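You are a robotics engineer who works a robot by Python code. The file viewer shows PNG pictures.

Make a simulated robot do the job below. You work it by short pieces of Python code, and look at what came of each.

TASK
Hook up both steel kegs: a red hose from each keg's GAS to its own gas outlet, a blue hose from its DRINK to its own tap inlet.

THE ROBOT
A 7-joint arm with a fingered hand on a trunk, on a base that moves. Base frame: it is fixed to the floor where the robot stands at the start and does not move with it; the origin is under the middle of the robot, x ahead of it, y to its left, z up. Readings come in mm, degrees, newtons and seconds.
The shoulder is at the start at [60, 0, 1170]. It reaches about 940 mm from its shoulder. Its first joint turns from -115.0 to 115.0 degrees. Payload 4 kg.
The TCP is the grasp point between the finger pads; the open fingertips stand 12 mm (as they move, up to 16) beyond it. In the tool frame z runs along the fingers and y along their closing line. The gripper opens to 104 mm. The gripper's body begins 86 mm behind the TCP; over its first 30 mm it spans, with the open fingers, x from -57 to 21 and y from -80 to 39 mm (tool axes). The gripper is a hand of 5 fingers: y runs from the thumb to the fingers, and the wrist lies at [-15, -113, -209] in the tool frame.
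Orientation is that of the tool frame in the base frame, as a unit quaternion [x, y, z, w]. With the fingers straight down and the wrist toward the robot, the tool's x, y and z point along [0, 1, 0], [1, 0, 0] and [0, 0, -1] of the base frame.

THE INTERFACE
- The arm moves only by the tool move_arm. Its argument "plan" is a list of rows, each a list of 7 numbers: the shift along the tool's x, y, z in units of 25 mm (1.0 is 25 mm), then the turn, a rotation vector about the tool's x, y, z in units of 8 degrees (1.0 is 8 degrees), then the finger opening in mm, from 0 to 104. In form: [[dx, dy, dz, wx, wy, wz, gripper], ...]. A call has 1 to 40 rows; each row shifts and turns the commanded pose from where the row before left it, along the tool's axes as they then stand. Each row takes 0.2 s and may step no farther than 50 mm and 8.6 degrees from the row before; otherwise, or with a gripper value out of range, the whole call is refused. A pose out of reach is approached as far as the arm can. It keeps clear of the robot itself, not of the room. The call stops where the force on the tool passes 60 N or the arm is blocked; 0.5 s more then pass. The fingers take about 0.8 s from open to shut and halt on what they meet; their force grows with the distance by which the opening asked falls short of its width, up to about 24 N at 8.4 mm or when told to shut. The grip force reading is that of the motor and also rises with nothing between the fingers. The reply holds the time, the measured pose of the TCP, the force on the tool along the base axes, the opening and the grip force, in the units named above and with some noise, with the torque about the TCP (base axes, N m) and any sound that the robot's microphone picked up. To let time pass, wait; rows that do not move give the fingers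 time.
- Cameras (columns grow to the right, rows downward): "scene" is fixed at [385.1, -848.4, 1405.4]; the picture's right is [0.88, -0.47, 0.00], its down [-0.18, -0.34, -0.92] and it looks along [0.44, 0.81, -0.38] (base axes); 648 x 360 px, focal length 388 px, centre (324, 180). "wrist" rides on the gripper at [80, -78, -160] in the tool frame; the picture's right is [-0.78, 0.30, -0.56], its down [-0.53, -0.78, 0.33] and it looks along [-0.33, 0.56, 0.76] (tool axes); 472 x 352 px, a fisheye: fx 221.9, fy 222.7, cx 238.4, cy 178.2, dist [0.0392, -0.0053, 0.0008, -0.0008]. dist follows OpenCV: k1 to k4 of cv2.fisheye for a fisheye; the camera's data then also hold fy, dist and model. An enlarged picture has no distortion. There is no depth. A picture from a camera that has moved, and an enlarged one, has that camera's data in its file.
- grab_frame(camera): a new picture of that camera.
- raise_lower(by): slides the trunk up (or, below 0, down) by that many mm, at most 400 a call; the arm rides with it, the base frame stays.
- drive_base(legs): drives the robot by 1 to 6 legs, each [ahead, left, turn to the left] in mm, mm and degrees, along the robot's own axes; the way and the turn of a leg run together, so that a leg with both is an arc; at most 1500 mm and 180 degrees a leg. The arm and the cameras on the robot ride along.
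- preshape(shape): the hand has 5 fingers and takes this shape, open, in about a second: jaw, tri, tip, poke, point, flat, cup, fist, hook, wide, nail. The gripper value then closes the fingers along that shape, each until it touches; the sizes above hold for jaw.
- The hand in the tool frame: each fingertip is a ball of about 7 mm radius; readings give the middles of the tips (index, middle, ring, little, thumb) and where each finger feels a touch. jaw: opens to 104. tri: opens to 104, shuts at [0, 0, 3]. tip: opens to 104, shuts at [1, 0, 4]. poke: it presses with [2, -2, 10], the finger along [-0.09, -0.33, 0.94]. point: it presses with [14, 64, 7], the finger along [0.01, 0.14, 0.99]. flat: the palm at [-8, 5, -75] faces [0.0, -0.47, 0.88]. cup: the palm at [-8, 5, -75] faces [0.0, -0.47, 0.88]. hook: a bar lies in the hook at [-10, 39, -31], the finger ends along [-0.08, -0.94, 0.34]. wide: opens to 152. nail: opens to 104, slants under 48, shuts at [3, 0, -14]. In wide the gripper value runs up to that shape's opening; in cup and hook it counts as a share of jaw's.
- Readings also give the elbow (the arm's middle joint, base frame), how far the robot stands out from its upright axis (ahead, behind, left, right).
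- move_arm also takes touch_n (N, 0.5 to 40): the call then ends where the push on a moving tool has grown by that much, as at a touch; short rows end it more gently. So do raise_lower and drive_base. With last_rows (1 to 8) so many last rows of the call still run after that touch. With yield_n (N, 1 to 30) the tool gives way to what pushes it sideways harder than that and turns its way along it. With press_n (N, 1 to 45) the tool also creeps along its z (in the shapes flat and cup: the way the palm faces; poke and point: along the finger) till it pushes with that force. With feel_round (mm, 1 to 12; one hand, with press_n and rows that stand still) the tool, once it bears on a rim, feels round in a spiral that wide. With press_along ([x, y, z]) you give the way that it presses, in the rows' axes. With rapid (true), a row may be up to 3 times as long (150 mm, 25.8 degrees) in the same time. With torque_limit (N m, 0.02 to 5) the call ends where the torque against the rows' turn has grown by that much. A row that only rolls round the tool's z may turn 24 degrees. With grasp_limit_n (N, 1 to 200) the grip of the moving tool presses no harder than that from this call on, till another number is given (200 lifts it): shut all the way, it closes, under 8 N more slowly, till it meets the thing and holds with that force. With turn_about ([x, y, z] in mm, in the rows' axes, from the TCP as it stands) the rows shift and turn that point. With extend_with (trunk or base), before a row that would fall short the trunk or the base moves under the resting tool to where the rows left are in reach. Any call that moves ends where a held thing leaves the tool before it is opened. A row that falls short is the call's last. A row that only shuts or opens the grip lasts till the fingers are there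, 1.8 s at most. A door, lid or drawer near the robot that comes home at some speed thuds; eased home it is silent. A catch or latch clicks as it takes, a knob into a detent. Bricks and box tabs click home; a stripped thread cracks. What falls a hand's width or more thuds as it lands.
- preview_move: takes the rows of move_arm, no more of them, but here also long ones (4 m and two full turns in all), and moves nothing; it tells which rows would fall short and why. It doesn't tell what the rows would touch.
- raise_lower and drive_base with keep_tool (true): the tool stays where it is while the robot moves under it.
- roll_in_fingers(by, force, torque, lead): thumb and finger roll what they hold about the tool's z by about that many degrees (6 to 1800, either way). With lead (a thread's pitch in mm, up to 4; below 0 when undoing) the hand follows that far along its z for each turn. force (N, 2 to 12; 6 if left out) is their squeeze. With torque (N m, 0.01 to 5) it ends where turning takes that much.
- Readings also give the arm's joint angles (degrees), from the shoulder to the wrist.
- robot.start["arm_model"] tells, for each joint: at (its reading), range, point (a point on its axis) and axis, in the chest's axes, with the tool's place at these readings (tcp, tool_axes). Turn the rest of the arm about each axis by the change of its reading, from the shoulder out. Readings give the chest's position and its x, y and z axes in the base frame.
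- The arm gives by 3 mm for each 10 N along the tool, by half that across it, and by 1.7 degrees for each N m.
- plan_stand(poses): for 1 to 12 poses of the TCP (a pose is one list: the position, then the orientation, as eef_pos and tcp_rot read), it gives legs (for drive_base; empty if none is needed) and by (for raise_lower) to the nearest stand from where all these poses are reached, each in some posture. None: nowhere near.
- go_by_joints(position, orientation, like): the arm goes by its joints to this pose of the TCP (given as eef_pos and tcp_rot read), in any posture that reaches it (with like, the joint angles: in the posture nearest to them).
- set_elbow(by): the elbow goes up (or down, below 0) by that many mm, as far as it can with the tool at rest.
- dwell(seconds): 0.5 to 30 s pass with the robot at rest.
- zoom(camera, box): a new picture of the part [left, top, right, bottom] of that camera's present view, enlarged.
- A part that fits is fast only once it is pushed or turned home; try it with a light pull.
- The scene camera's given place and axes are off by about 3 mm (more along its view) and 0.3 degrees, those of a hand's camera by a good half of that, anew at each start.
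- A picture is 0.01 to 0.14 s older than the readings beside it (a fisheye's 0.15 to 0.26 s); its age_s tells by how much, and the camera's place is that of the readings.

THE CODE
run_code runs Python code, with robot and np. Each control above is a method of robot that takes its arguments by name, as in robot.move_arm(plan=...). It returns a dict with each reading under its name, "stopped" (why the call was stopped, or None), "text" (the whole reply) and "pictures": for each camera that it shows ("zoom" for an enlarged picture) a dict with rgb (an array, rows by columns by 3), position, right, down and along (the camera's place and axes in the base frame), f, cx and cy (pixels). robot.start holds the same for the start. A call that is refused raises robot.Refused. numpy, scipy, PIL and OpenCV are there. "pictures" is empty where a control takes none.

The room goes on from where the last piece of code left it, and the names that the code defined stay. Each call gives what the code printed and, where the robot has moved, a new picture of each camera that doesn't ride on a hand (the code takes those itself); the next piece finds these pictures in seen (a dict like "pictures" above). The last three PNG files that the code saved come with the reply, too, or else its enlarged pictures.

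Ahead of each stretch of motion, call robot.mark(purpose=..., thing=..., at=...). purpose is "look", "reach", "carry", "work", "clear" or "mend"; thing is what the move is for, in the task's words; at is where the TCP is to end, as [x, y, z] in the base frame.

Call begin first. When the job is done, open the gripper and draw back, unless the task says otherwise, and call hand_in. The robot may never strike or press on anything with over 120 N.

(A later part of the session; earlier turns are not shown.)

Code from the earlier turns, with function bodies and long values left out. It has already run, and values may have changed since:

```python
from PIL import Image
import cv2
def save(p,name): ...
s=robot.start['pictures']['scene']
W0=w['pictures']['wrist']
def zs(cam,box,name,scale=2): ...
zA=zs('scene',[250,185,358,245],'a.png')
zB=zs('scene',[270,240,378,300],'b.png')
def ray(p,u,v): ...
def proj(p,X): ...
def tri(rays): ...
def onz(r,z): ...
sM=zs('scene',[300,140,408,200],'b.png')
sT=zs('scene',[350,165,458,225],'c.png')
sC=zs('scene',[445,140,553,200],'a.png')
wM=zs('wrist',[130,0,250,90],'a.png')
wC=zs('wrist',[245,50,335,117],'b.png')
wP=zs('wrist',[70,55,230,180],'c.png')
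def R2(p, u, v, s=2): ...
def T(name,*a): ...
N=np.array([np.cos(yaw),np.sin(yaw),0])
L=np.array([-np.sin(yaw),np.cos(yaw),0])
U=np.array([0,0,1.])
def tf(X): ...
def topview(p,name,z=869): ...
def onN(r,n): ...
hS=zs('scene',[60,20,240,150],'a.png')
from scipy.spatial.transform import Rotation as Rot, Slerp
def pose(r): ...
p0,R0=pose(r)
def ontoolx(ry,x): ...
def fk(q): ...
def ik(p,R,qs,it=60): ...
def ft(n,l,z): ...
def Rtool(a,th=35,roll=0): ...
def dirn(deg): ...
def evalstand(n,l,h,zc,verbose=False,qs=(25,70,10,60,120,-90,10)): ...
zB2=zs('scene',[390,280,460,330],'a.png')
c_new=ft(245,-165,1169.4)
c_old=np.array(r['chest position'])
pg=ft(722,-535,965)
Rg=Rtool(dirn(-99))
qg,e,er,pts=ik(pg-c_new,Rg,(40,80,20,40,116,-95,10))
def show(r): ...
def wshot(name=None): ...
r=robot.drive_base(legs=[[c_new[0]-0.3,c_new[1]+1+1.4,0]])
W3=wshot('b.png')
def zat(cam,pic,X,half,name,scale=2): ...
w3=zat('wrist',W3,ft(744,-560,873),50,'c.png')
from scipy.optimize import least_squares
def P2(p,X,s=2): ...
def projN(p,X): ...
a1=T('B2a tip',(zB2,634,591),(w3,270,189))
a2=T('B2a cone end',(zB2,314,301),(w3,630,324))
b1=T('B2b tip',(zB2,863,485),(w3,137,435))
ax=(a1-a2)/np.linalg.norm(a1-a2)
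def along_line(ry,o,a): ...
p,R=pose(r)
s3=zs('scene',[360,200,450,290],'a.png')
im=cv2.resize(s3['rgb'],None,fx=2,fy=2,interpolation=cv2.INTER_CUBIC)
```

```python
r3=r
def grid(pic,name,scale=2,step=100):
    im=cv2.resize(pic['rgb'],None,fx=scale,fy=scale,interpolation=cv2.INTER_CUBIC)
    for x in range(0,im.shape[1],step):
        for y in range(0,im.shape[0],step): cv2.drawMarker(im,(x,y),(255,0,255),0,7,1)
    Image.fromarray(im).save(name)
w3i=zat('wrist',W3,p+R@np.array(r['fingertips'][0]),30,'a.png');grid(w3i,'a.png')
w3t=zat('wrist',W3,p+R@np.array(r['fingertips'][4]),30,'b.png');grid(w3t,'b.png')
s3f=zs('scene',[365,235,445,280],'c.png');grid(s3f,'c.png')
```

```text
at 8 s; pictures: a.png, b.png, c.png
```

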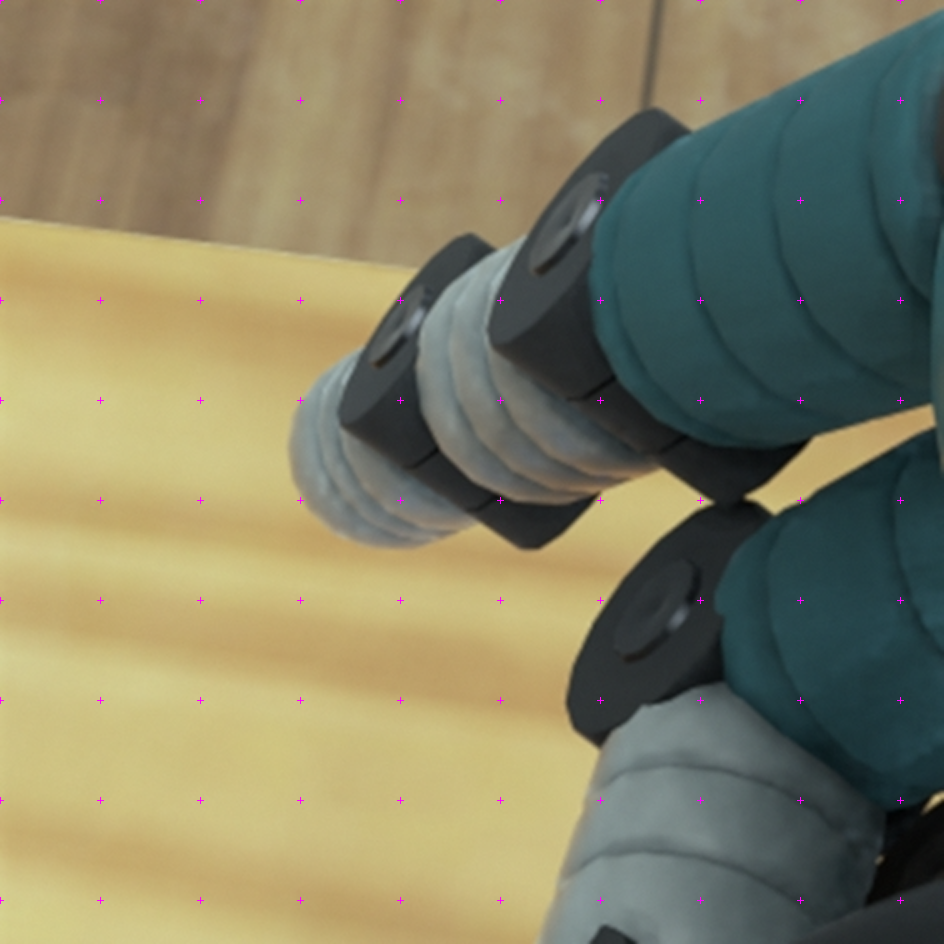

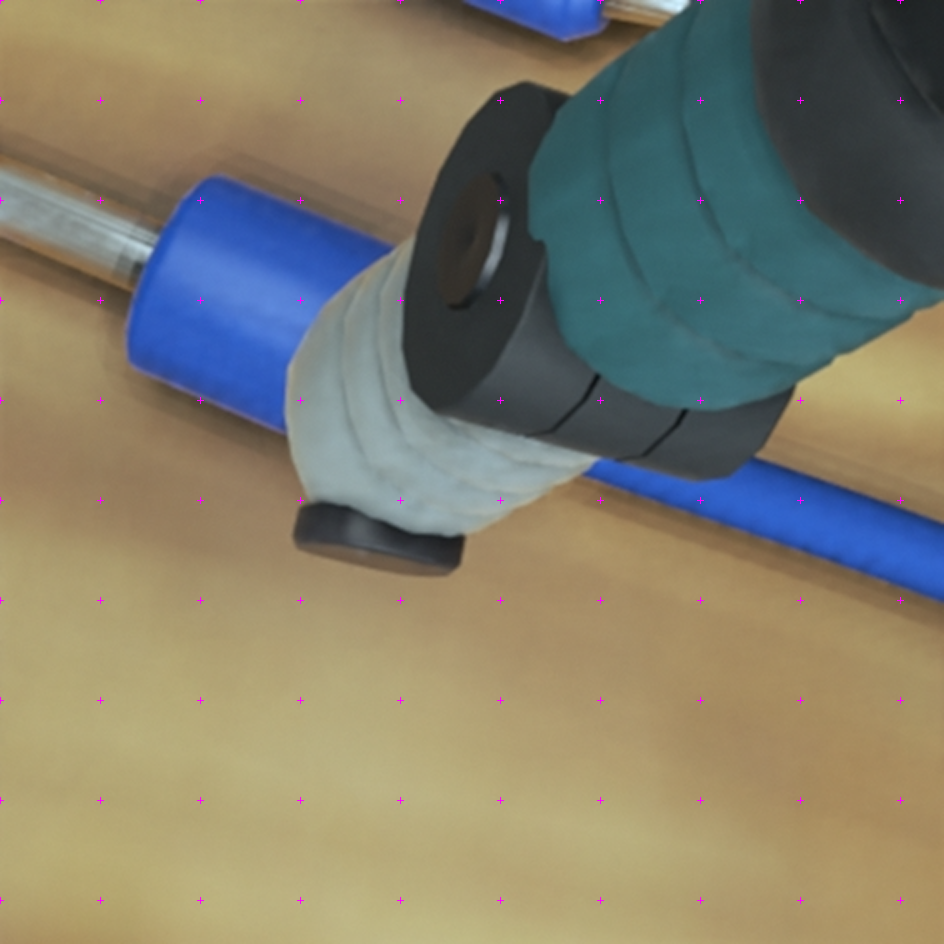

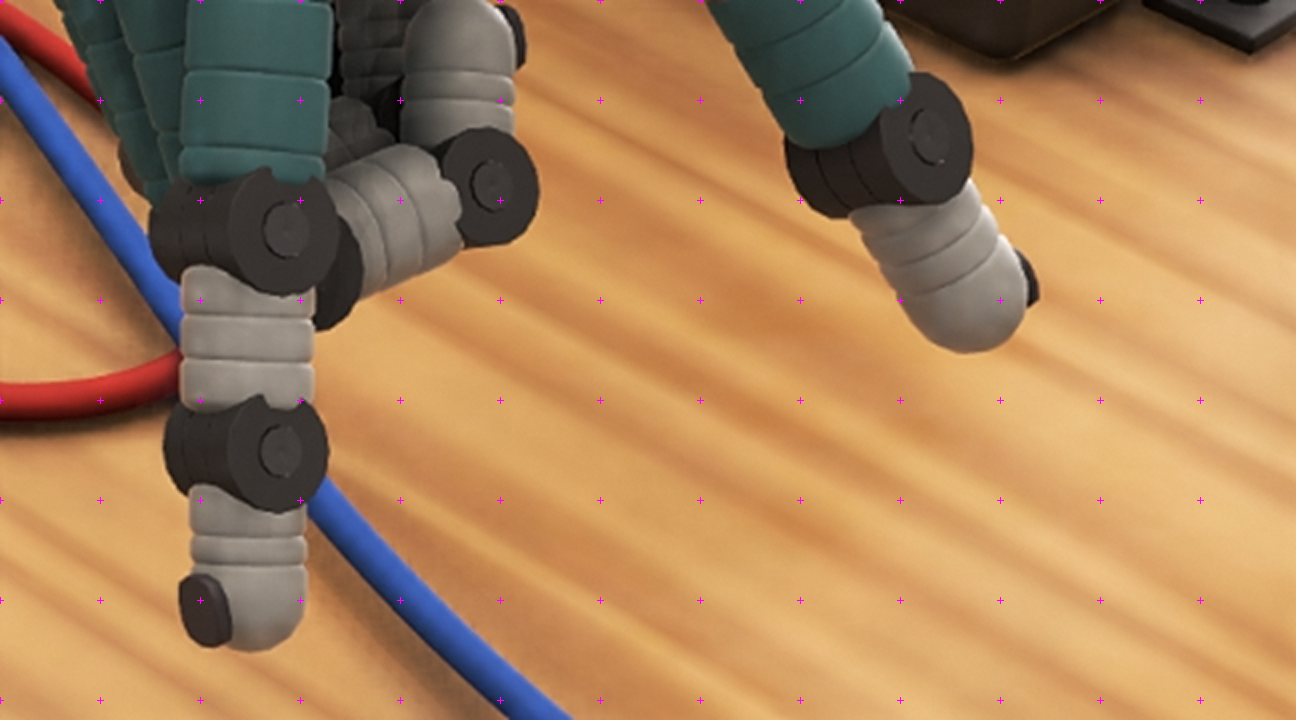

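```python
SC0=np.array(s['position'])
def kind(p): return 's' if np.linalg.norm(p['position']-SC0)<1 else 'w'
CAL=np.zeros(12)
def cal(p,c=None):
    c=CAL if c is None else c;k=c[:6] if kind(p)=='s' else c[6:]
    Rc=np.c_[p['right'],p['down'],p['along']];u_,_,v_=np.linalg.svd(Rc);Rc=u_@v_
    Rn=Rc@Rot.from_rotvec(np.radians(k[3:])).as_matrix()
    q=dict(p);q['position']=p['position']+Rc@k[:3];q['right'],q['down'],q['along']=Rn.T;return q
OBS=[]  # (landmark name or known xyz, pic, u, v, sigma mm)
def ob(lm,*a,sig=0.5):
    for p,u,v in a: OBS.append((lm,p,u,v,sig))
ob('mG',(sM,426.5,338),(wM,279.5,434));ob('mC',(sM,603.5,410),(wM,424.5,535));ob('tG',(sT,454,412),(wM,680,771.5));ob('tC',(sT,777,552),(wM,822.5,867))
ob('cG',(sC,454,458),(wC,486,522));ob('cD',(sC,762.5,554),(wC,592.5,608.5))
ob('screw',(sM,301,516),(wM,70,438),sig=.8)
ob('R1a tip',(zA,147,157),(wP,151,265),sig=1);ob('R2a tip',(zA,684,696),(wP,671,612),sig=1);ob('B1a tip',(zB,514,521),(wP,830,810),sig=1);ob('B1b tip',(zB,684,440),(wP,844,762),sig=1)
ob('B2a tip',(zB2,634,591),(w3,270,189));ob('B2a cone',(zB2,314,301),(w3,630,324),sig=.8);ob('B2b tip',(zB2,863,485),(w3,137,435))
def ftip(r,i): p,R=pose(r);return p+R@np.array(r['fingertips'][i])
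ob(ftip(r3,0),(s3f,249,596),(w3i,388,450),sig=.5);ob(ftip(r3,4),(s3f,967,293),(w3t,412,408),sig=.5)
ob(p0+R0@np.array([0,58.5,2.2]),(hS,917,577),sig=.8);ob(p0+R0@np.array([.4,-59.4,2.2]),(hS,501,626),sig=.8)
PRI=np.array([3,3,5,.3,.3,.3,1.8,1.8,3,.18,.18,.18])
def bundle(verbose=True):
    global CAL,LM
    names=sorted({o[0] for o in OBS if isinstance(o[0],str)})
    def lms(c):
        rays=[R2(cal(o[1],c),o[2],o[3]) for o in OBS];out={}
        for n in names:
            A=np.zeros((3,3));b=np.zeros(3)
            for o,(oo,d) in zip(OBS,rays):
                if isinstance(o[0],str) and o[0]==n: M=(np.eye(3)-np.outer(d,d))/o[4]**2;A+=M;b+=M@oo
            out[n]=np.linalg.solve(A,b)
        return rays,out
    def res(c):
        rays,lm=lms(c);e=[]
        for o,(oo,d) in zip(OBS,rays):
            X=lm[o[0]] if isinstance(o[0],str) else o[0];e.append(np.cross(X-oo,d)/o[4])
        return np.r_[np.concatenate(e),c/PRI]
    so=least_squares(res,CAL);CAL=so.x;rays,LM=lms(CAL)
    sd=np.sqrt(np.diag(np.linalg.inv(so.jac.T@so.jac)))
    print('CAL',CAL,'\nsd',sd,'cost',round(so.cost,1))
    if verbose:
        e=so.fun[:-12].reshape(-1,3);print([ (o[0] if isinstance(o[0],str) else 'f')+kind(o[1])+':%.1f'%(np.linalg.norm(x)*o[4]) for o,x in zip(OBS,e)])
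        for n in names: print(n,tf(LM[n]))
bundle()
```

```text
CAL [-0.69  1.28 -0.62 -0.22  0.23 -0.01  4.59  0.55  0.59 -0.21  0.06 -0.13] 
sd [2.04 1.72 0.97 0.13 0.15 0.07 0.57 0.66 0.97 0.12 0.12 0.13] cost 10.6
['mGs:0.1', 'mGw:0.1', 'mCs:0.0', 'mCw:0.0', 'tGs:0.1', 'tGw:0.1', 'tCs:0.0', 'tCw:0.0', 'cGs:0.1', 'cGw:0.1', 'cDs:0.0', 'cDw:0.0', 'screws:0.4', 'screww:0.4', 'R1a tips:0.7', 'R1a tipw:0.7', 'R2a tips:0.1', 'R2a tipw:0.1', 'B1a tips:0.7', 'B1a tipw:0.7', 'B1b tips:0.6', 'B1b tipw:0.6', 'B2a tips:0.2', 'B2a tipw:0.2', 'B2a cones:0.8', 'B2a conew:0.8', 'B2b tips:0.1', 'B2b tipw:0.1', 'fs:0.6', 'fw:0.3', 'fs:0.6', 'fw:0.2', 'fs:0.8', 'fs:1.0']
B1a tip [ 625.82 -374.77  869.43]
B1b tip [ 664.84 -377.1   869.39]
B2a cone [ 727.6  -537.98  868.47]
B2a tip [ 714.99 -600.85  867.39]
B2b tip [ 755.18 -609.32  867.48]
R1a tip [777.66  62.95 870.65]
R2a tip [ 717.61 -239.47  870.13]
cD [ 973.46 -603.59 1076.52]
cG [ 973.98 -545.76 1076.54]
mC [ 977.15 -130.88  959.06]
mG [977.74 -63.35 959.09]
screw [1014.2    28.96  866.98]
tC [ 975.42 -377.48  928.83]
tG [ 976.07 -283.94  929.  ]
at 8 s; pictures: none, as the robot has not moved
```

```python
def C2(p,u,v): return R2(cal(p),u,v)
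a1,a2=LM['B2a tip'],LM['B2a cone'];ax=(a1-a2)/np.linalg.norm(a1-a2)
for nm,p_,uv in [('face ctr s',zB2,(496,460)),('fc1',w3,(443,196)),('fc2',w3,(399,295)),('rc1',w3,(592,250)),('rc2',w3,(548,357)),('rear s1',zB2,(400,297)),('rear s2',zB2,(322,372)),('front s1',zB2,(533,408)),('front s2',zB2,(447,505)),('tipend',w3,(253,183)),('pin edge',w3,(340,200)),('pin edge',w3,(330,233))]:
    print(nm,*along_line(C2(p_,*uv),a1,ax))
from scipy.interpolate import PchipInterpolator
def path_rows(p0,R0,g0,wps,vmax=32,wmax=6.5,ease=True,end_still=0):
    """wps: list of (p,R,g); smooth path through them, rows in tool axes"""
    Ps=[p0]+[np.array(w[0],float) for w in wps];Rs=[R0]+[w[1] for w in wps];Gs=[g0]+[w[2] for w in wps]
    d=[0]
    for i in range(1,len(Ps)):
        d.append(d[-1]+max(np.linalg.norm(Ps[i]-Ps[i-1])/vmax,np.degrees(Rot.from_matrix(Rs[i]@Rs[i-1].T).magnitude())/wmax,1e-3))
    d=np.array(d);fp=PchipInterpolator(d,np.array([tf(x) for x in Ps]));sl=Slerp(d,Rot.from_matrix(Rs))
    n=max(1,int(np.ceil(d[-1]+(2 if ease and d[-1]>1 else 0))))
    while True:
        w=np.ones(n)
        if ease and n>=4: w[0]=.45;w[1]=.85;w[-1]=.3;w[-2]=.7
        ts=np.minimum(np.cumsum(w)/w.sum()*d[-1],d[-1]);rows=[];p,R=p0,R0;ok=True
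        for t in ts:
            pn=ft(*fp(t));Rn=sl(t).as_matrix();dp=R.T@(pn-p);dr=np.degrees(Rot.from_matrix(R.T@Rn).as_rotvec())
            if np.linalg.norm(dp)>48 or np.linalg.norm(dr)>8.4: ok=False
            rows.append([*(dp/25),*(dr/8),float(np.interp(t,d,Gs))]);p,R=pn,Rn
        if ok: break
        n+=1
    rows+= [[0,0,0,0,0,0,Gs[-1]]]*end_still
    return [[float(x) for x in row] for row in rows]
G=98.
def go(wps,preview=False,vmax=32,wmax=6.5,end_still=0,**kw):
    global r,G
    p,R=pose(r);rows=path_rows(p,R,G,wps,vmax,wmax,end_still=end_still)
    if preview: print(len(rows),robot.preview_move(plan=rows)['text']);return
    r=robot.move_arm(plan=rows,**kw);G=wps[-1][2];show(r)
    p,R=pose(r);print('  err',tf(p-wps[-1][0]),np.degrees(Rot.from_matrix(R@wps[-1][1].T).as_rotvec()))
tip=LM['B2b tip'];cone=onz(C2(zB2,535,208),868.7);print(tf(cone),tf(onz(C2(zB2,721,362),868.2)))
a=tip-cone;a[2]=0;a/=np.linalg.norm(a);print(np.degrees(np.arctan2(a@L,a@N)))
PIN=np.array([0.5,0,3.5])  # pinch point in the tool frame
mid=tip-a*41.5;mid[2]=869.5;Rg=Rtool(a);pg=mid-Rg@PIN;print(tf(pg))
go([(pg+U*28,Rg,27)],preview=True)
```

```text
face ctr s -27.6 0.4
fc1 -27.8 8.0
fc2 -26.9 8.4
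rc1 -53.9 8.0
rc2 -53.1 9.3
rear s1 -54.9 8.2
rear s2 -56.6 7.0
front s1 -28.4 9.0
front s2 -28.8 8.7
tipend 3.3 0.2
pin edge -11.7 2.0
pin edge -12.3 3.3
[ 767.32 -545.83  868.7 ] [ 760.53 -582.57  868.2 ]
-100.81997816384138
[ 763.43 -566.18  872.08]
5 every row is in reach
fingertips at the last pose, as now bent (base frame): [[811.0, -387.0, 899.0], [871.0, -349.0, 934.0], [874.0, -331.0, 932.0], [875.0, -318.0, 930.0], [929.0, -382.0, 899.0]]
at 8 s; pictures: scene
```

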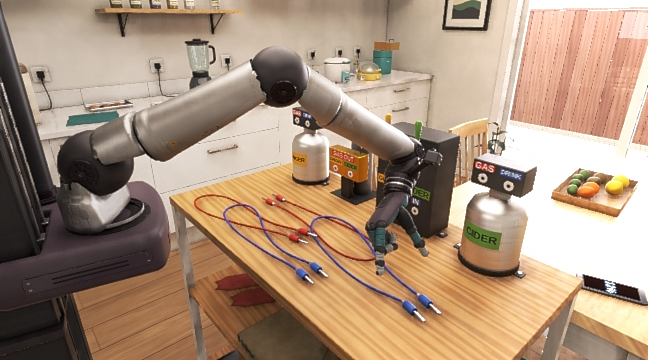

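```python
G=104.
robot.mark(purpose='reach',thing='blue hose',at=list(pg))
go([(pg+U*24,Rg,25)],vmax=22)
print(r['fingertips'],tf(np.array(r['elbow'])))
def look(X,hw=42,hs=30,names=('a.png','b.png')):
    W=wshot();w=zat('wrist',cal(W),X,hw,names[0]);sc=zat('scene',cal(s),X,hs,names[1]);return w,sc
def draw(pic,name,pts=(),plugs=(),balls=()):
    im=cv2.resize(pic['rgb'],None,fx=2,fy=2,interpolation=cv2.INTER_CUBIC);q=cal(pic)
    for x in range(0,im.shape[1],100):
        for y in range(0,im.shape[0],100): cv2.drawMarker(im,(x,y),(255,0,255),0,5,1)
    for X in pts: cv2.drawMarker(im,tuple(int(round(x)) for x in P2(q,X)),(0,255,0),0,16,1)
    for m,a in plugs:
        e1=np.cross(a,U);e1/=np.linalg.norm(e1);e2=np.cross(a,e1);t=np.linspace(0,2*np.pi,40)[:,None];c=np.cos(t)*e1+np.sin(t)*e2
        for Q in (np.r_[m+a*13.75+c*8.5,m-a*12.5+c*8.5,m-a*13.75+c*7],np.r_[m+a*13.75+c*2.9,m+a*42+c*2.9,m+a*44.3+c*1.5]):
            uv=(projN(q,Q)+.5)*2-.5;cv2.polylines(im,[cv2.convexHull((uv*8).astype(np.int32))],True,(0,255,0),1,cv2.LINE_AA,3)
    for X in balls:
        d=X-q['position'];d/=np.linalg.norm(d);e1=np.cross(d,U);e1/=np.linalg.norm(e1);e2=np.cross(d,e1);t=np.linspace(0,2*np.pi,40)[:,None]
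        uv=(projN(q,X+7*(np.cos(t)*e1+np.sin(t)*e2))+.5)*2-.5;cv2.polylines(im,[(uv*8).astype(np.int32)],True,(255,255,0),1,cv2.LINE_AA,3)
    Image.fromarray(im).save(name)
w4,s4=look(mid+U*10);r4=r
for pic,nm in ((w4,'a.png'),(s4,'b.png')): draw(pic,nm,plugs=[(mid,a)],balls=[ftip(r,0),ftip(r,4)])
```

```text
t 9.7 stop None tcp [ 764.02 -566.48  897.9 ] F [-0.7 -0.4  0.2] w 27.6 gf 10.5 q [19.8, 82.7, 23.1, 36.4, 122.1, -101.4, 9.5]
  > joints allow a turn about the tool's z of: [170.0, -360.0]
  err [ 0.59 -0.3   1.82] [0.28 0.02 0.27]
[[1.7, 13.9, 3.0], [-9.6, -3.1, -48.4], [-25.2, -7.2, -56.0], [-35.7, -7.5, -62.1], [1.0, -21.3, 2.0]] [ 596.68 -363.55 1214.7 ]
at 10 s; pictures: scene, a.png, b.png
```

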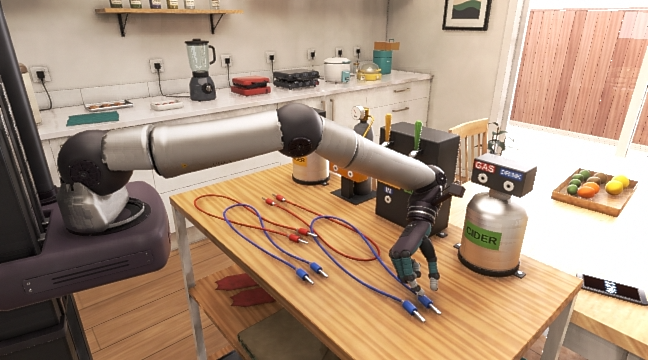

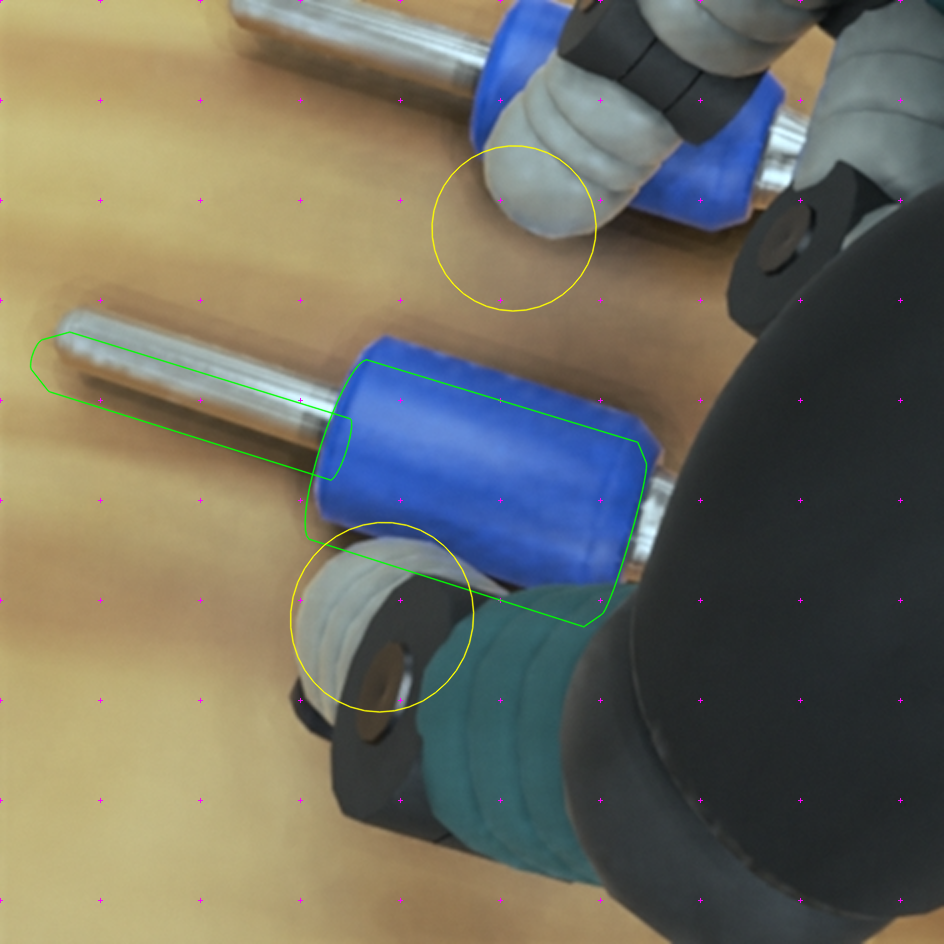

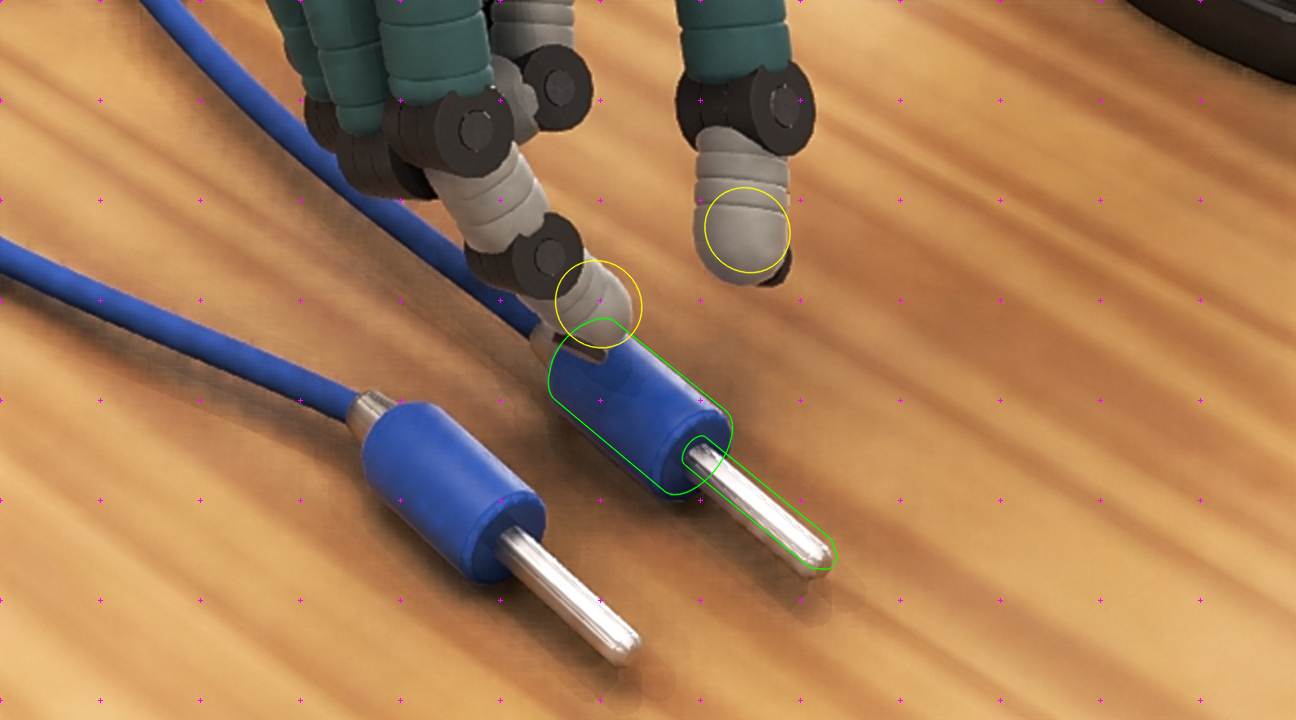

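```python
Rw0=np.c_[W0['right'],W0['down'],W0['along']];pS,RS=pose(robot.start)
CAMR=RS.T@Rw0;CAMP=RS.T@(W0['position']-pS);print(CAMP)
def toolpose(W):
    Rc=np.c_[W['right'],W['down'],W['along']];u_,_,v_=np.linalg.svd(Rc@CAMR.T);R=u_@v_;return W['position']-R@CAMP,R
print(tf(toolpose(w4)[0]))
r=robot.dwell(seconds=0.5);show(r);print(r['fingertips'])
w4,s4=look(mid+U*10);r4=r;print(tf(toolpose(w4)[0]))
for pic,nm in ((w4,'a.png'),(s4,'b.png')): draw(pic,nm,plugs=[(mid,a)],balls=[ftip(r,0),ftip(r,4)])
```

```text
[  79.87  -75.87 -160.82]
[ 764.29 -567.09  896.34]
t 10.2 stop None tcp [ 764.02 -566.48  897.9 ] F [ 0.5  0.8 -1.2] w 24.5 gf 0.0 q [19.8, 82.6, 23.1, 36.5, 122.1, -101.4, 9.5]
  > mean force: [-0.61, 0.27, -0.04]
[[0.0, 18.2, 3.5], [-9.2, -3.9, -46.7], [-24.9, -6.5, -55.2], [-36.8, -8.5, -62.1], [0.3, -20.3, 2.9]]
[ 764.25 -567.04  896.42]
at 10 s; pictures: scene, a.png, b.png
```

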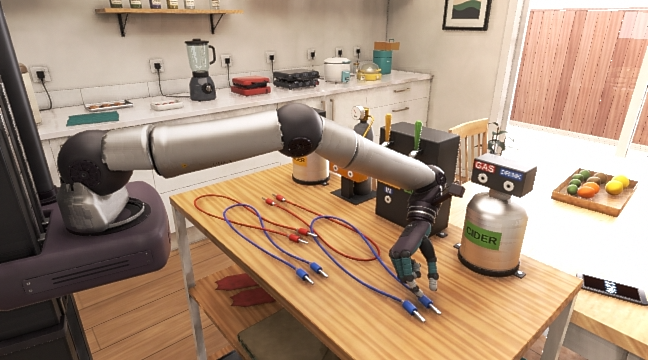

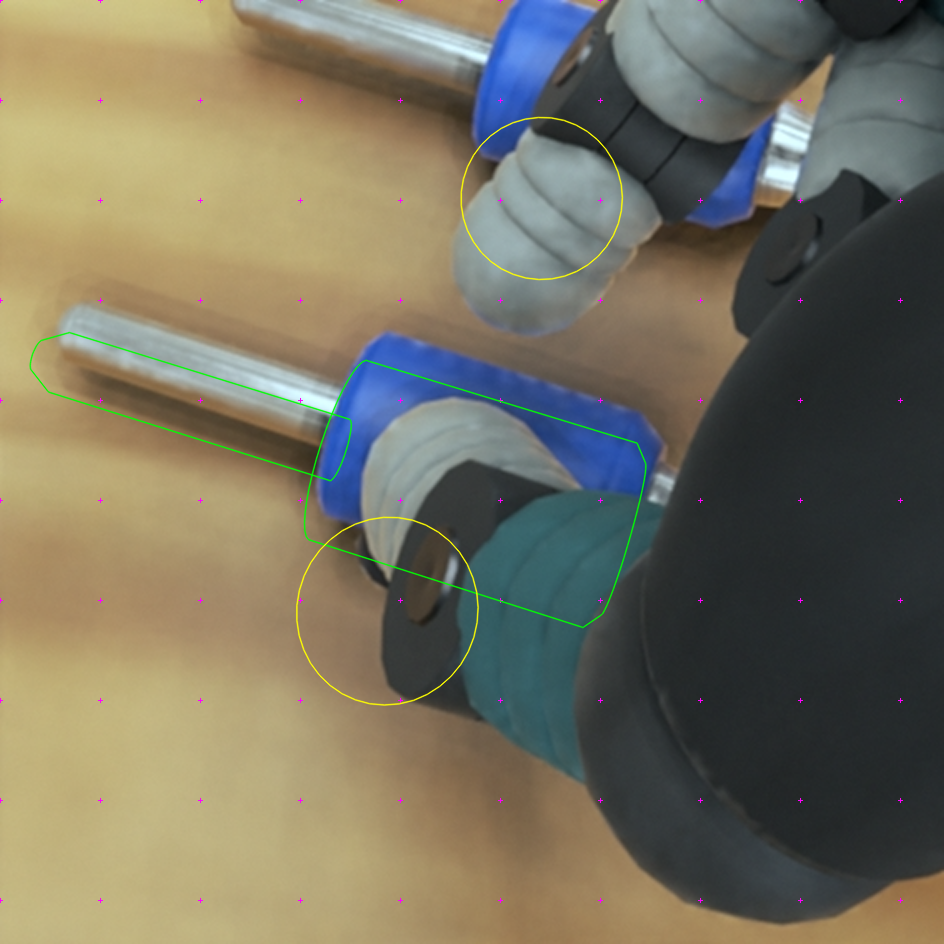

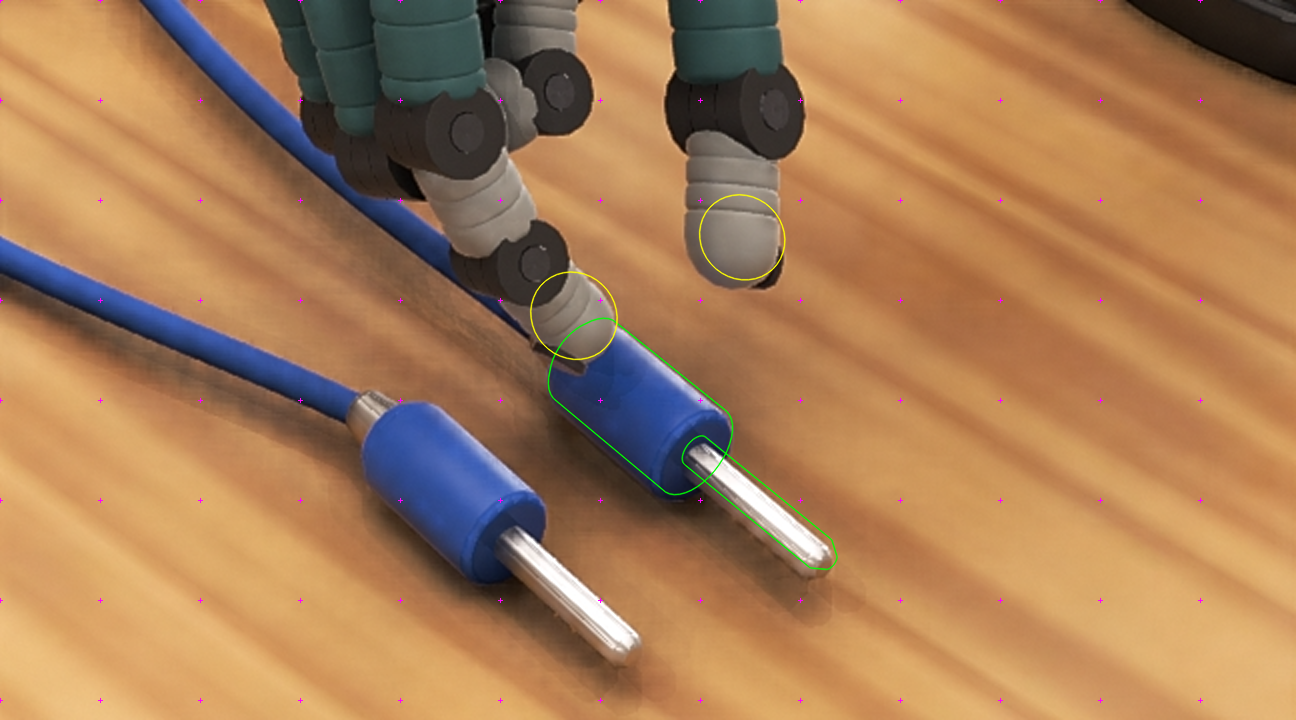

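```python
for W,rr in ((W0,robot.start),(W3,r3),(w4,r4)):
    p,R=pose(rr);Rc=np.c_[W['right'],W['down'],W['along']];print(R.T@(W['position']-p),np.degrees(Rot.from_matrix(R.T@Rc@CAMR.T).as_rotvec()),W['age_s'],rr['tcp_rot'])
w4,s4=look(mid+U*10);print(tf(toolpose(w4)[0]))
for pic,nm in ((w4,'a.png'),(s4,'b.png')): draw(pic,nm,plugs=[(mid,a)],balls=[ftip(r,0),ftip(r,4)])
zw=zs('scene',[400,150,490,230],'c.png')
```

```text
[  79.87  -75.87 -160.82] [-0. -0. -0.] 0.248 [0.707, 0.707, 0.0, 0.001]
[  81.81  -79.3  -159.96] [-0.11 -0.26  0.02] 0.24 [0.696, -0.651, 0.22, 0.208]
[  79.89  -76.88 -158.78] [-0.25 -0.15  0.02] 0.22 [0.688, -0.662, 0.215, 0.207]
[ 764.25 -567.04  896.42]
at 10 s; pictures: a.png, b.png, c.png
```

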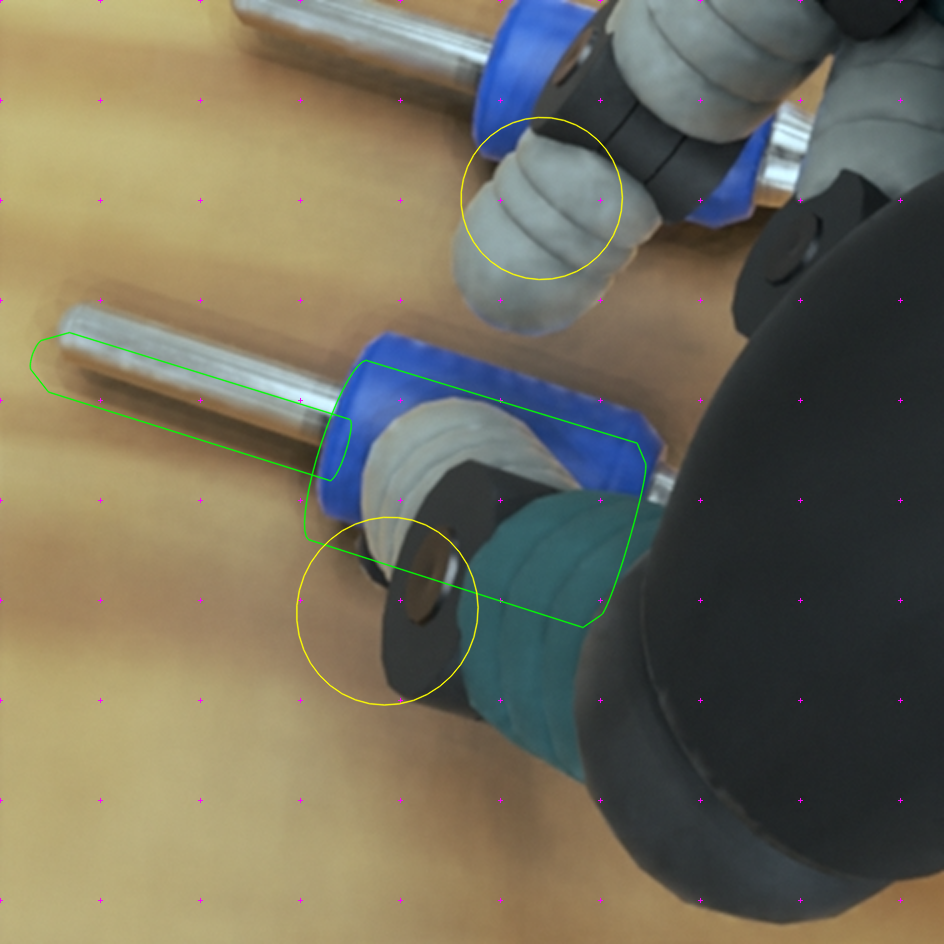

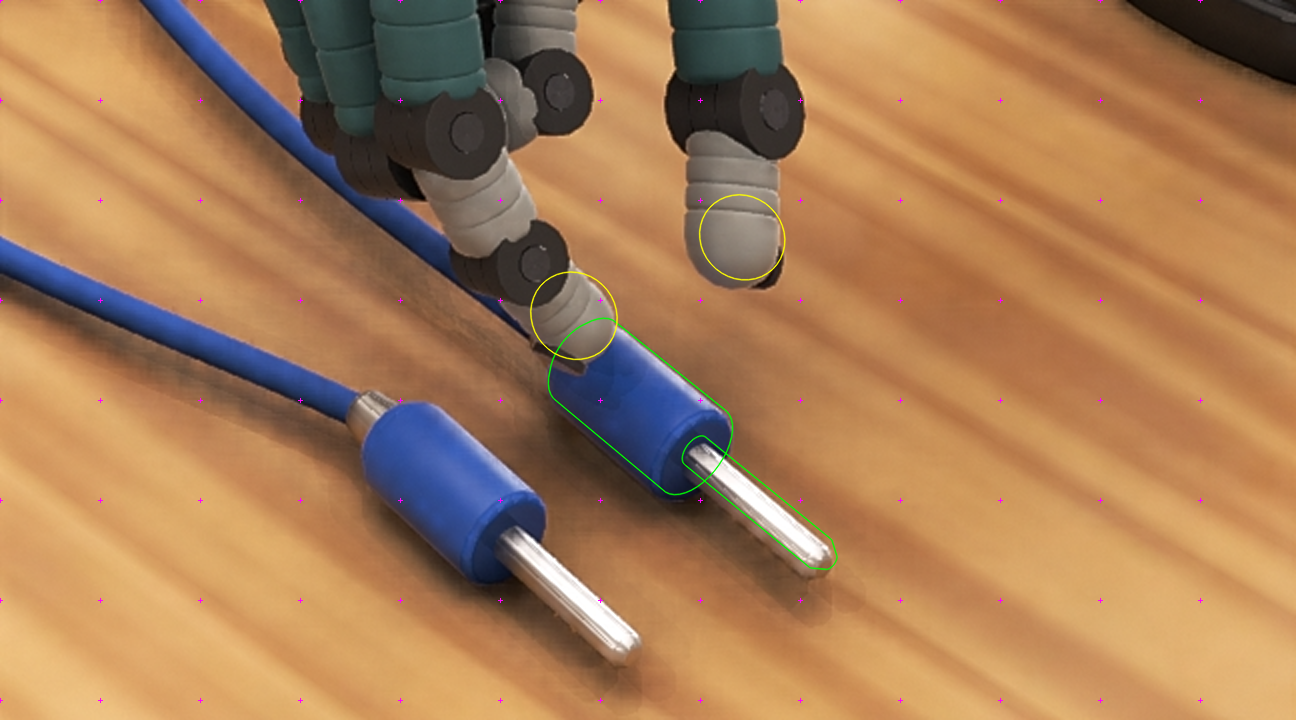

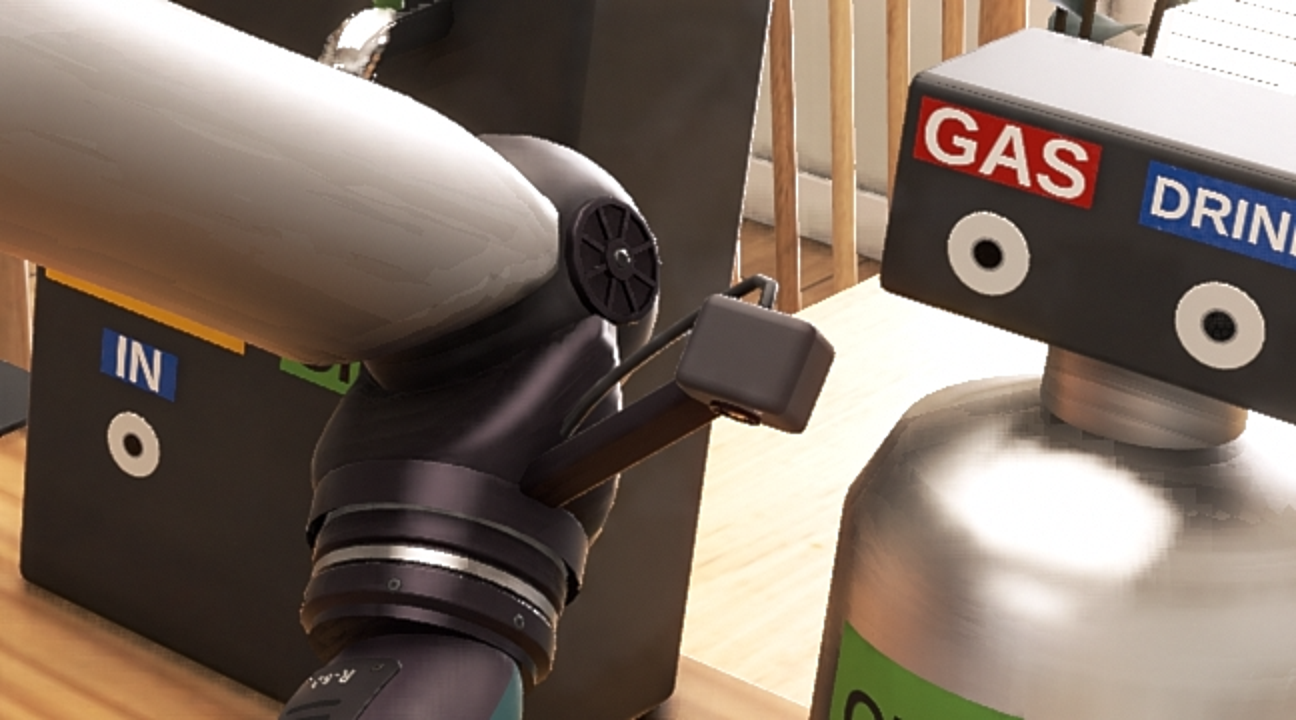

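```python
CAMP=np.array([80,-78,-160.])
ob('B2b tip',(w4,81,328),(s4,815,557))
OBS_all=list(OBS)
fixed=[o for o in OBS_all if isinstance(o[0],str)]
FING=[(r3,W3,0,s3f,249,596,.5),(r3,W3,0,w3i,388,450,.3),(r3,W3,4,s3f,967,293,.5),(r3,W3,4,w3t,412,408,.3),(r4,w4,0,s4,573,319,.6),(r4,w4,4,s4,733,240,.5)]
r1=dict(robot.start);r1['fingertips']=[[0,58.5,2.2]]*4+[[.4,-59.4,2.2]]
FING+=[(r1,W0,0,hS,917,577,.8),(r1,W0,4,hS,501,626,.8)]
def fromeef(pic,rr):
    p,R=pose(rr);q=dict(pic);q['position']=p+R@CAMP;q['right'],q['down'],q['along']=(R@CAMR).T;return q
def rof(pic):
    for W,rr in ((W0,robot.start),(W3,r3),(w4,r4)):
        if np.linalg.norm(W['position']-pic['position'])<.5: return rr
print('H2: eef true')
OBS=[(o[0],fromeef(o[1],rof(o[1])) if kind(o[1])=='w' else o[1],*o[2:]) for o in fixed]+[(ftip(rr,i),fromeef(pic,rr) if kind(pic)=='w' else pic,u,v,sg) for rr,W,i,pic,u,v,sg in FING]
bundle()
print('H1: camera true')
def ftipW(rr,W,i): p,R=toolpose(W);return p+R@np.array(rr['fingertips'][i])
OBS=fixed+[(ftipW(rr,W,i),pic,u,v,sg) for rr,W,i,pic,u,v,sg in FING]
bundle()
```

```text
H2: eef true
CAL [-1.22  1.89 -0.97 -0.16  0.27 -0.08  3.59  1.33 -0.7  -0.    0.12  0.03] 
sd [1.97 1.64 0.91 0.12 0.14 0.06 0.46 0.51 0.66 0.11 0.11 0.11] cost 17.6
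['mGs:0.1', 'mGw:0.1', 'mCs:0.1', 'mCw:0.1', 'tGs:0.1', 'tGw:0.1', 'tCs:0.0', 'tCw:0.0', 'cGs:0.1', 'cGw:0.1', 'cDs:0.1', 'cDw:0.1', 'screws:0.2', 'screww:0.2', 'R1a tips:0.3', 'R1a tipw:0.3', 'R2a tips:0.4', 'R2a tipw:0.4', 'B1a tips:0.0', 'B1a tipw:0.0', 'B1b tips:0.0', 'B1b tipw:0.0', 'B2a tips:0.1', 'B2a tipw:0.1', 'B2a cones:0.8', 'B2a conew:0.8', 'B2b tips:0.4', 'B2b tipw:1.1', 'B2b tipw:1.1', 'B2b tips:0.2', 'fs:0.7', 'fw:0.2', 'fs:1.1', 'fw:0.2', 'fs:0.4', 'fs:1.1', 'fs:1.0', 'fs:0.7']
B1a tip [ 626.5  -373.71  868.13]
B1b tip [ 665.66 -376.08  868.18]
B2a cone [ 727.48 -538.5   869.25]
B2a tip [ 714.74 -601.31  868.24]
B2b tip [ 754.12 -610.06  869.51]
R1a tip [780.01  66.44 868.85]
R2a tip [ 718.9  -237.91  868.83]
cD [ 973.93 -603.65 1077.15]
cG [ 974.66 -545.69 1077.11]
mC [ 979.79 -128.8   958.55]
mG [980.66 -60.79 958.45]
screw [1017.84   32.22  865.88]
tC [ 977.24 -376.68  928.66]
tG [ 978.2  -282.71  928.67]
H1: camera true
CAL [ 0.7   1.13  0.38 -0.19  0.22  0.14  3.83  1.1   0.34 -0.12  0.04  0.  ] 
sd [1.97 1.63 0.91 0.12 0.14 0.06 0.46 0.51 0.66 0.11 0.11 0.11] cost 37.6
['mGs:0.1', 'mGw:0.1', 'mCs:0.0', 'mCw:0.0', 'tGs:0.1', 'tGw:0.1', 'tCs:0.1', 'tCw:0.1', 'cGs:0.2', 'cGw:0.2', 'cDs:0.2', 'cDw:0.2', 'screws:0.3', 'screww:0.3', 'R1a tips:0.3', 'R1a tipw:0.3', 'R2a tips:0.3', 'R2a tipw:0.3', 'B1a tips:0.2', 'B1a tipw:0.2', 'B1b tips:0.1', 'B1b tipw:0.1', 'B2a tips:0.6', 'B2a tipw:0.6', 'B2a cones:1.2', 'B2a conew:1.2', 'B2b tips:0.5', 'B2b tipw:1.9', 'B2b tipw:2.0', 'B2b tips:0.2', 'fs:0.9', 'fw:0.5', 'fs:0.4', 'fw:0.6', 'fs:2.0', 'fs:1.0', 'fs:1.1', 'fs:0.8']
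B1a tip [ 626.89 -373.91  869.03]
B1b tip [ 665.97 -376.31  868.94]
B2a cone [ 727.87 -538.64  869.15]
B2a tip [ 715.16 -601.38  868.09]
B2b tip [ 753.84 -609.85  869.68]
R1a tip [779.67  64.5  870.55]
R2a tip [ 719.02 -238.56  869.79]
cD [ 974.51 -603.96 1075.97]
cG [ 975.23 -546.08 1076.03]
mC [ 979.66 -129.96  958.6 ]
mG [980.47 -62.18 958.66]
screw [1017.09   30.54  866.53]
tC [ 977.17 -377.17  928.26]
tG [ 978.08 -283.42  928.47]
at 10 s; pictures: none, as the robot has not moved
```

```python
OBS=[(o[0],fromeef(o[1],rof(o[1])) if kind(o[1])=='w' else o[1],*o[2:]) for o in fixed]+[(ftip(rr,i),fromeef(pic,rr) if kind(pic)=='w' else pic,u,v,sg) for rr,W,i,pic,u,v,sg in FING]
bundle(False)
def look(X,hw=42,hs=30,names=('a.png','b.png'),Xs=None):
    W=fromeef(wshot(),r);w=fromeef(zat('wrist',cal(W),X,hw,names[0]),r);sc=zat('scene',cal(s),X if Xs is None else Xs,hs,names[1]);return w,sc
PIN=np.array([0.3,-0.8,3.2])
tip=onz(C2(s4,815,557),869.0);cone=onz(C2(zB2,535,208),869.3);a=tip-cone;a[2]=0;a/=np.linalg.norm(a);print(tf(tip),np.degrees(np.arctan2(a@L,a@N)))
mid=(tip+LM['B2b tip'])/2-a*42;mid[2]=868.8;Rg=Rtool(a);pg=mid-Rg@PIN;print(tf(mid),tf(pg))
go([(pg,Rg,25)],vmax=10,touch_n=4)
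print(r['text'])
```

```text
CAL [-1.22  1.89 -0.97 -0.16  0.27 -0.08  3.59  1.33 -0.7  -0.    0.12  0.03] 
sd [1.97 1.64 0.91 0.12 0.14 0.06 0.46 0.51 0.66 0.11 0.11 0.11] cost 17.6
[ 754.9  -609.67  869.  ] -101.17811162346904
[ 762.65 -568.66  868.8 ] [ 762.27 -566.47  871.25]
t 11.9 stop None tcp [ 762.32 -567.64  873.1 ] F [-0.9  1.2  3.9] w 25.3 gf 0.2 q [19.2, 86.4, 22.9, 33.1, 121.7, -101.0, 10.3]
  > touch: [[-5.9, 20.0, 11.3], -, -, -, [-5.8, -21.0, 10.8]]
  > joints allow a turn about the tool's z of: [170.0, -360.0]
  err [ 0.05 -1.17  1.85] [-0.15 -0.05 -0.37]
clock: 11.9
eef_pos: [868.8, -385.4, 873.1]
tcp_rot: [0.681, -0.667, 0.216, 0.211]
force: [-1.1, 1.0, 3.9]
torque: [-0.01, -0.09, 0.0]
gripper_width: 25.3
gripper_force: 0.2
shape: tip
fingertips: [[-0.3, 18.7, 4.4], [-9.2, -3.9, -46.7], [-24.9, -6.5, -55.2], [-36.8, -8.5, -62.1], [1.0, -21.0, 2.8]]
touch: [[-5.9, 20.0, 11.3], -, -, -, [-5.8, -21.0, 10.8]]
joint angles: [19.2, 86.4, 22.9, 33.1, 121.7, -101.0, 10.3]
elbow: [668.9, -220.9, 1192.6]
joints allow a turn about the tool's z of: [170.0, -360.0]
trunk travel left (down, up): [-751.0, 239.0]
robot x, y, heading: [277.3, -108.2, -0.2]
stands out: [763.0, 276.0, 276.0, 293.0]
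chest position: [278.1, -104.5, 1171.0]
chest axes: [[1.0, 0.0006, -0.002], [-0.0006, 1.0, -0.0002], [0.002, 0.0002, 1.0]]
at 12 s; pictures: scene
```

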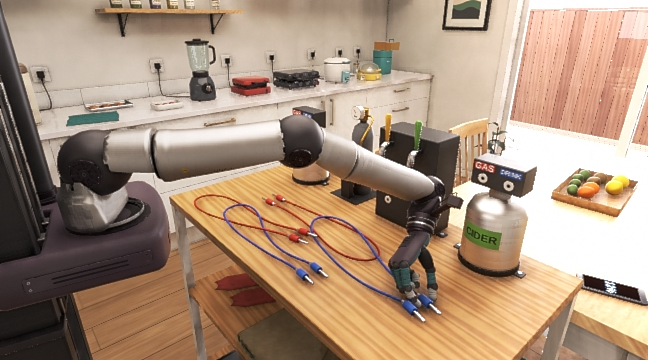

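```python
p,R=pose(r)
up=R.T@U
r=robot.move_arm(plan=[[*(up*0.9/25),0,0,0,25],[0,0,0,0,0,0,0],[0,0,0,0,0,0,0]]);G=0.;show(r);print(r['fingertips'])
w5,s5=look(mid+a*8);r5=r
for pic,nm in ((w5,'a.png'),(s5,'b.png')): draw(pic,nm,plugs=[(mid,a)],balls=[ftip(r,0),ftip(r,4)])
```

```text
t 13.0 stop None tcp [ 761.23 -567.49  870.9 ] F [-0.2 -0.2  0.9] w 12.5 gf 18.8 q [19.3, 86.3, 23.0, 33.3, 121.8, -101.0, 10.3]
  > mean force: [0.71, 0.38, 2.6]
  > touch: [[0.0, 7.9, 3.6], -, -, -, [1.5, -10.3, 4.2]]
  > joints allow a turn about the tool's z of: [170.0, -360.0]
[[0.5, 11.6, 4.7], [-9.6, -4.5, -50.5], [-24.9, -6.9, -58.1], [-35.8, -8.0, -64.5], [0.5, -14.5, 2.8]]
at 13 s; pictures: scene, a.png, b.png
```

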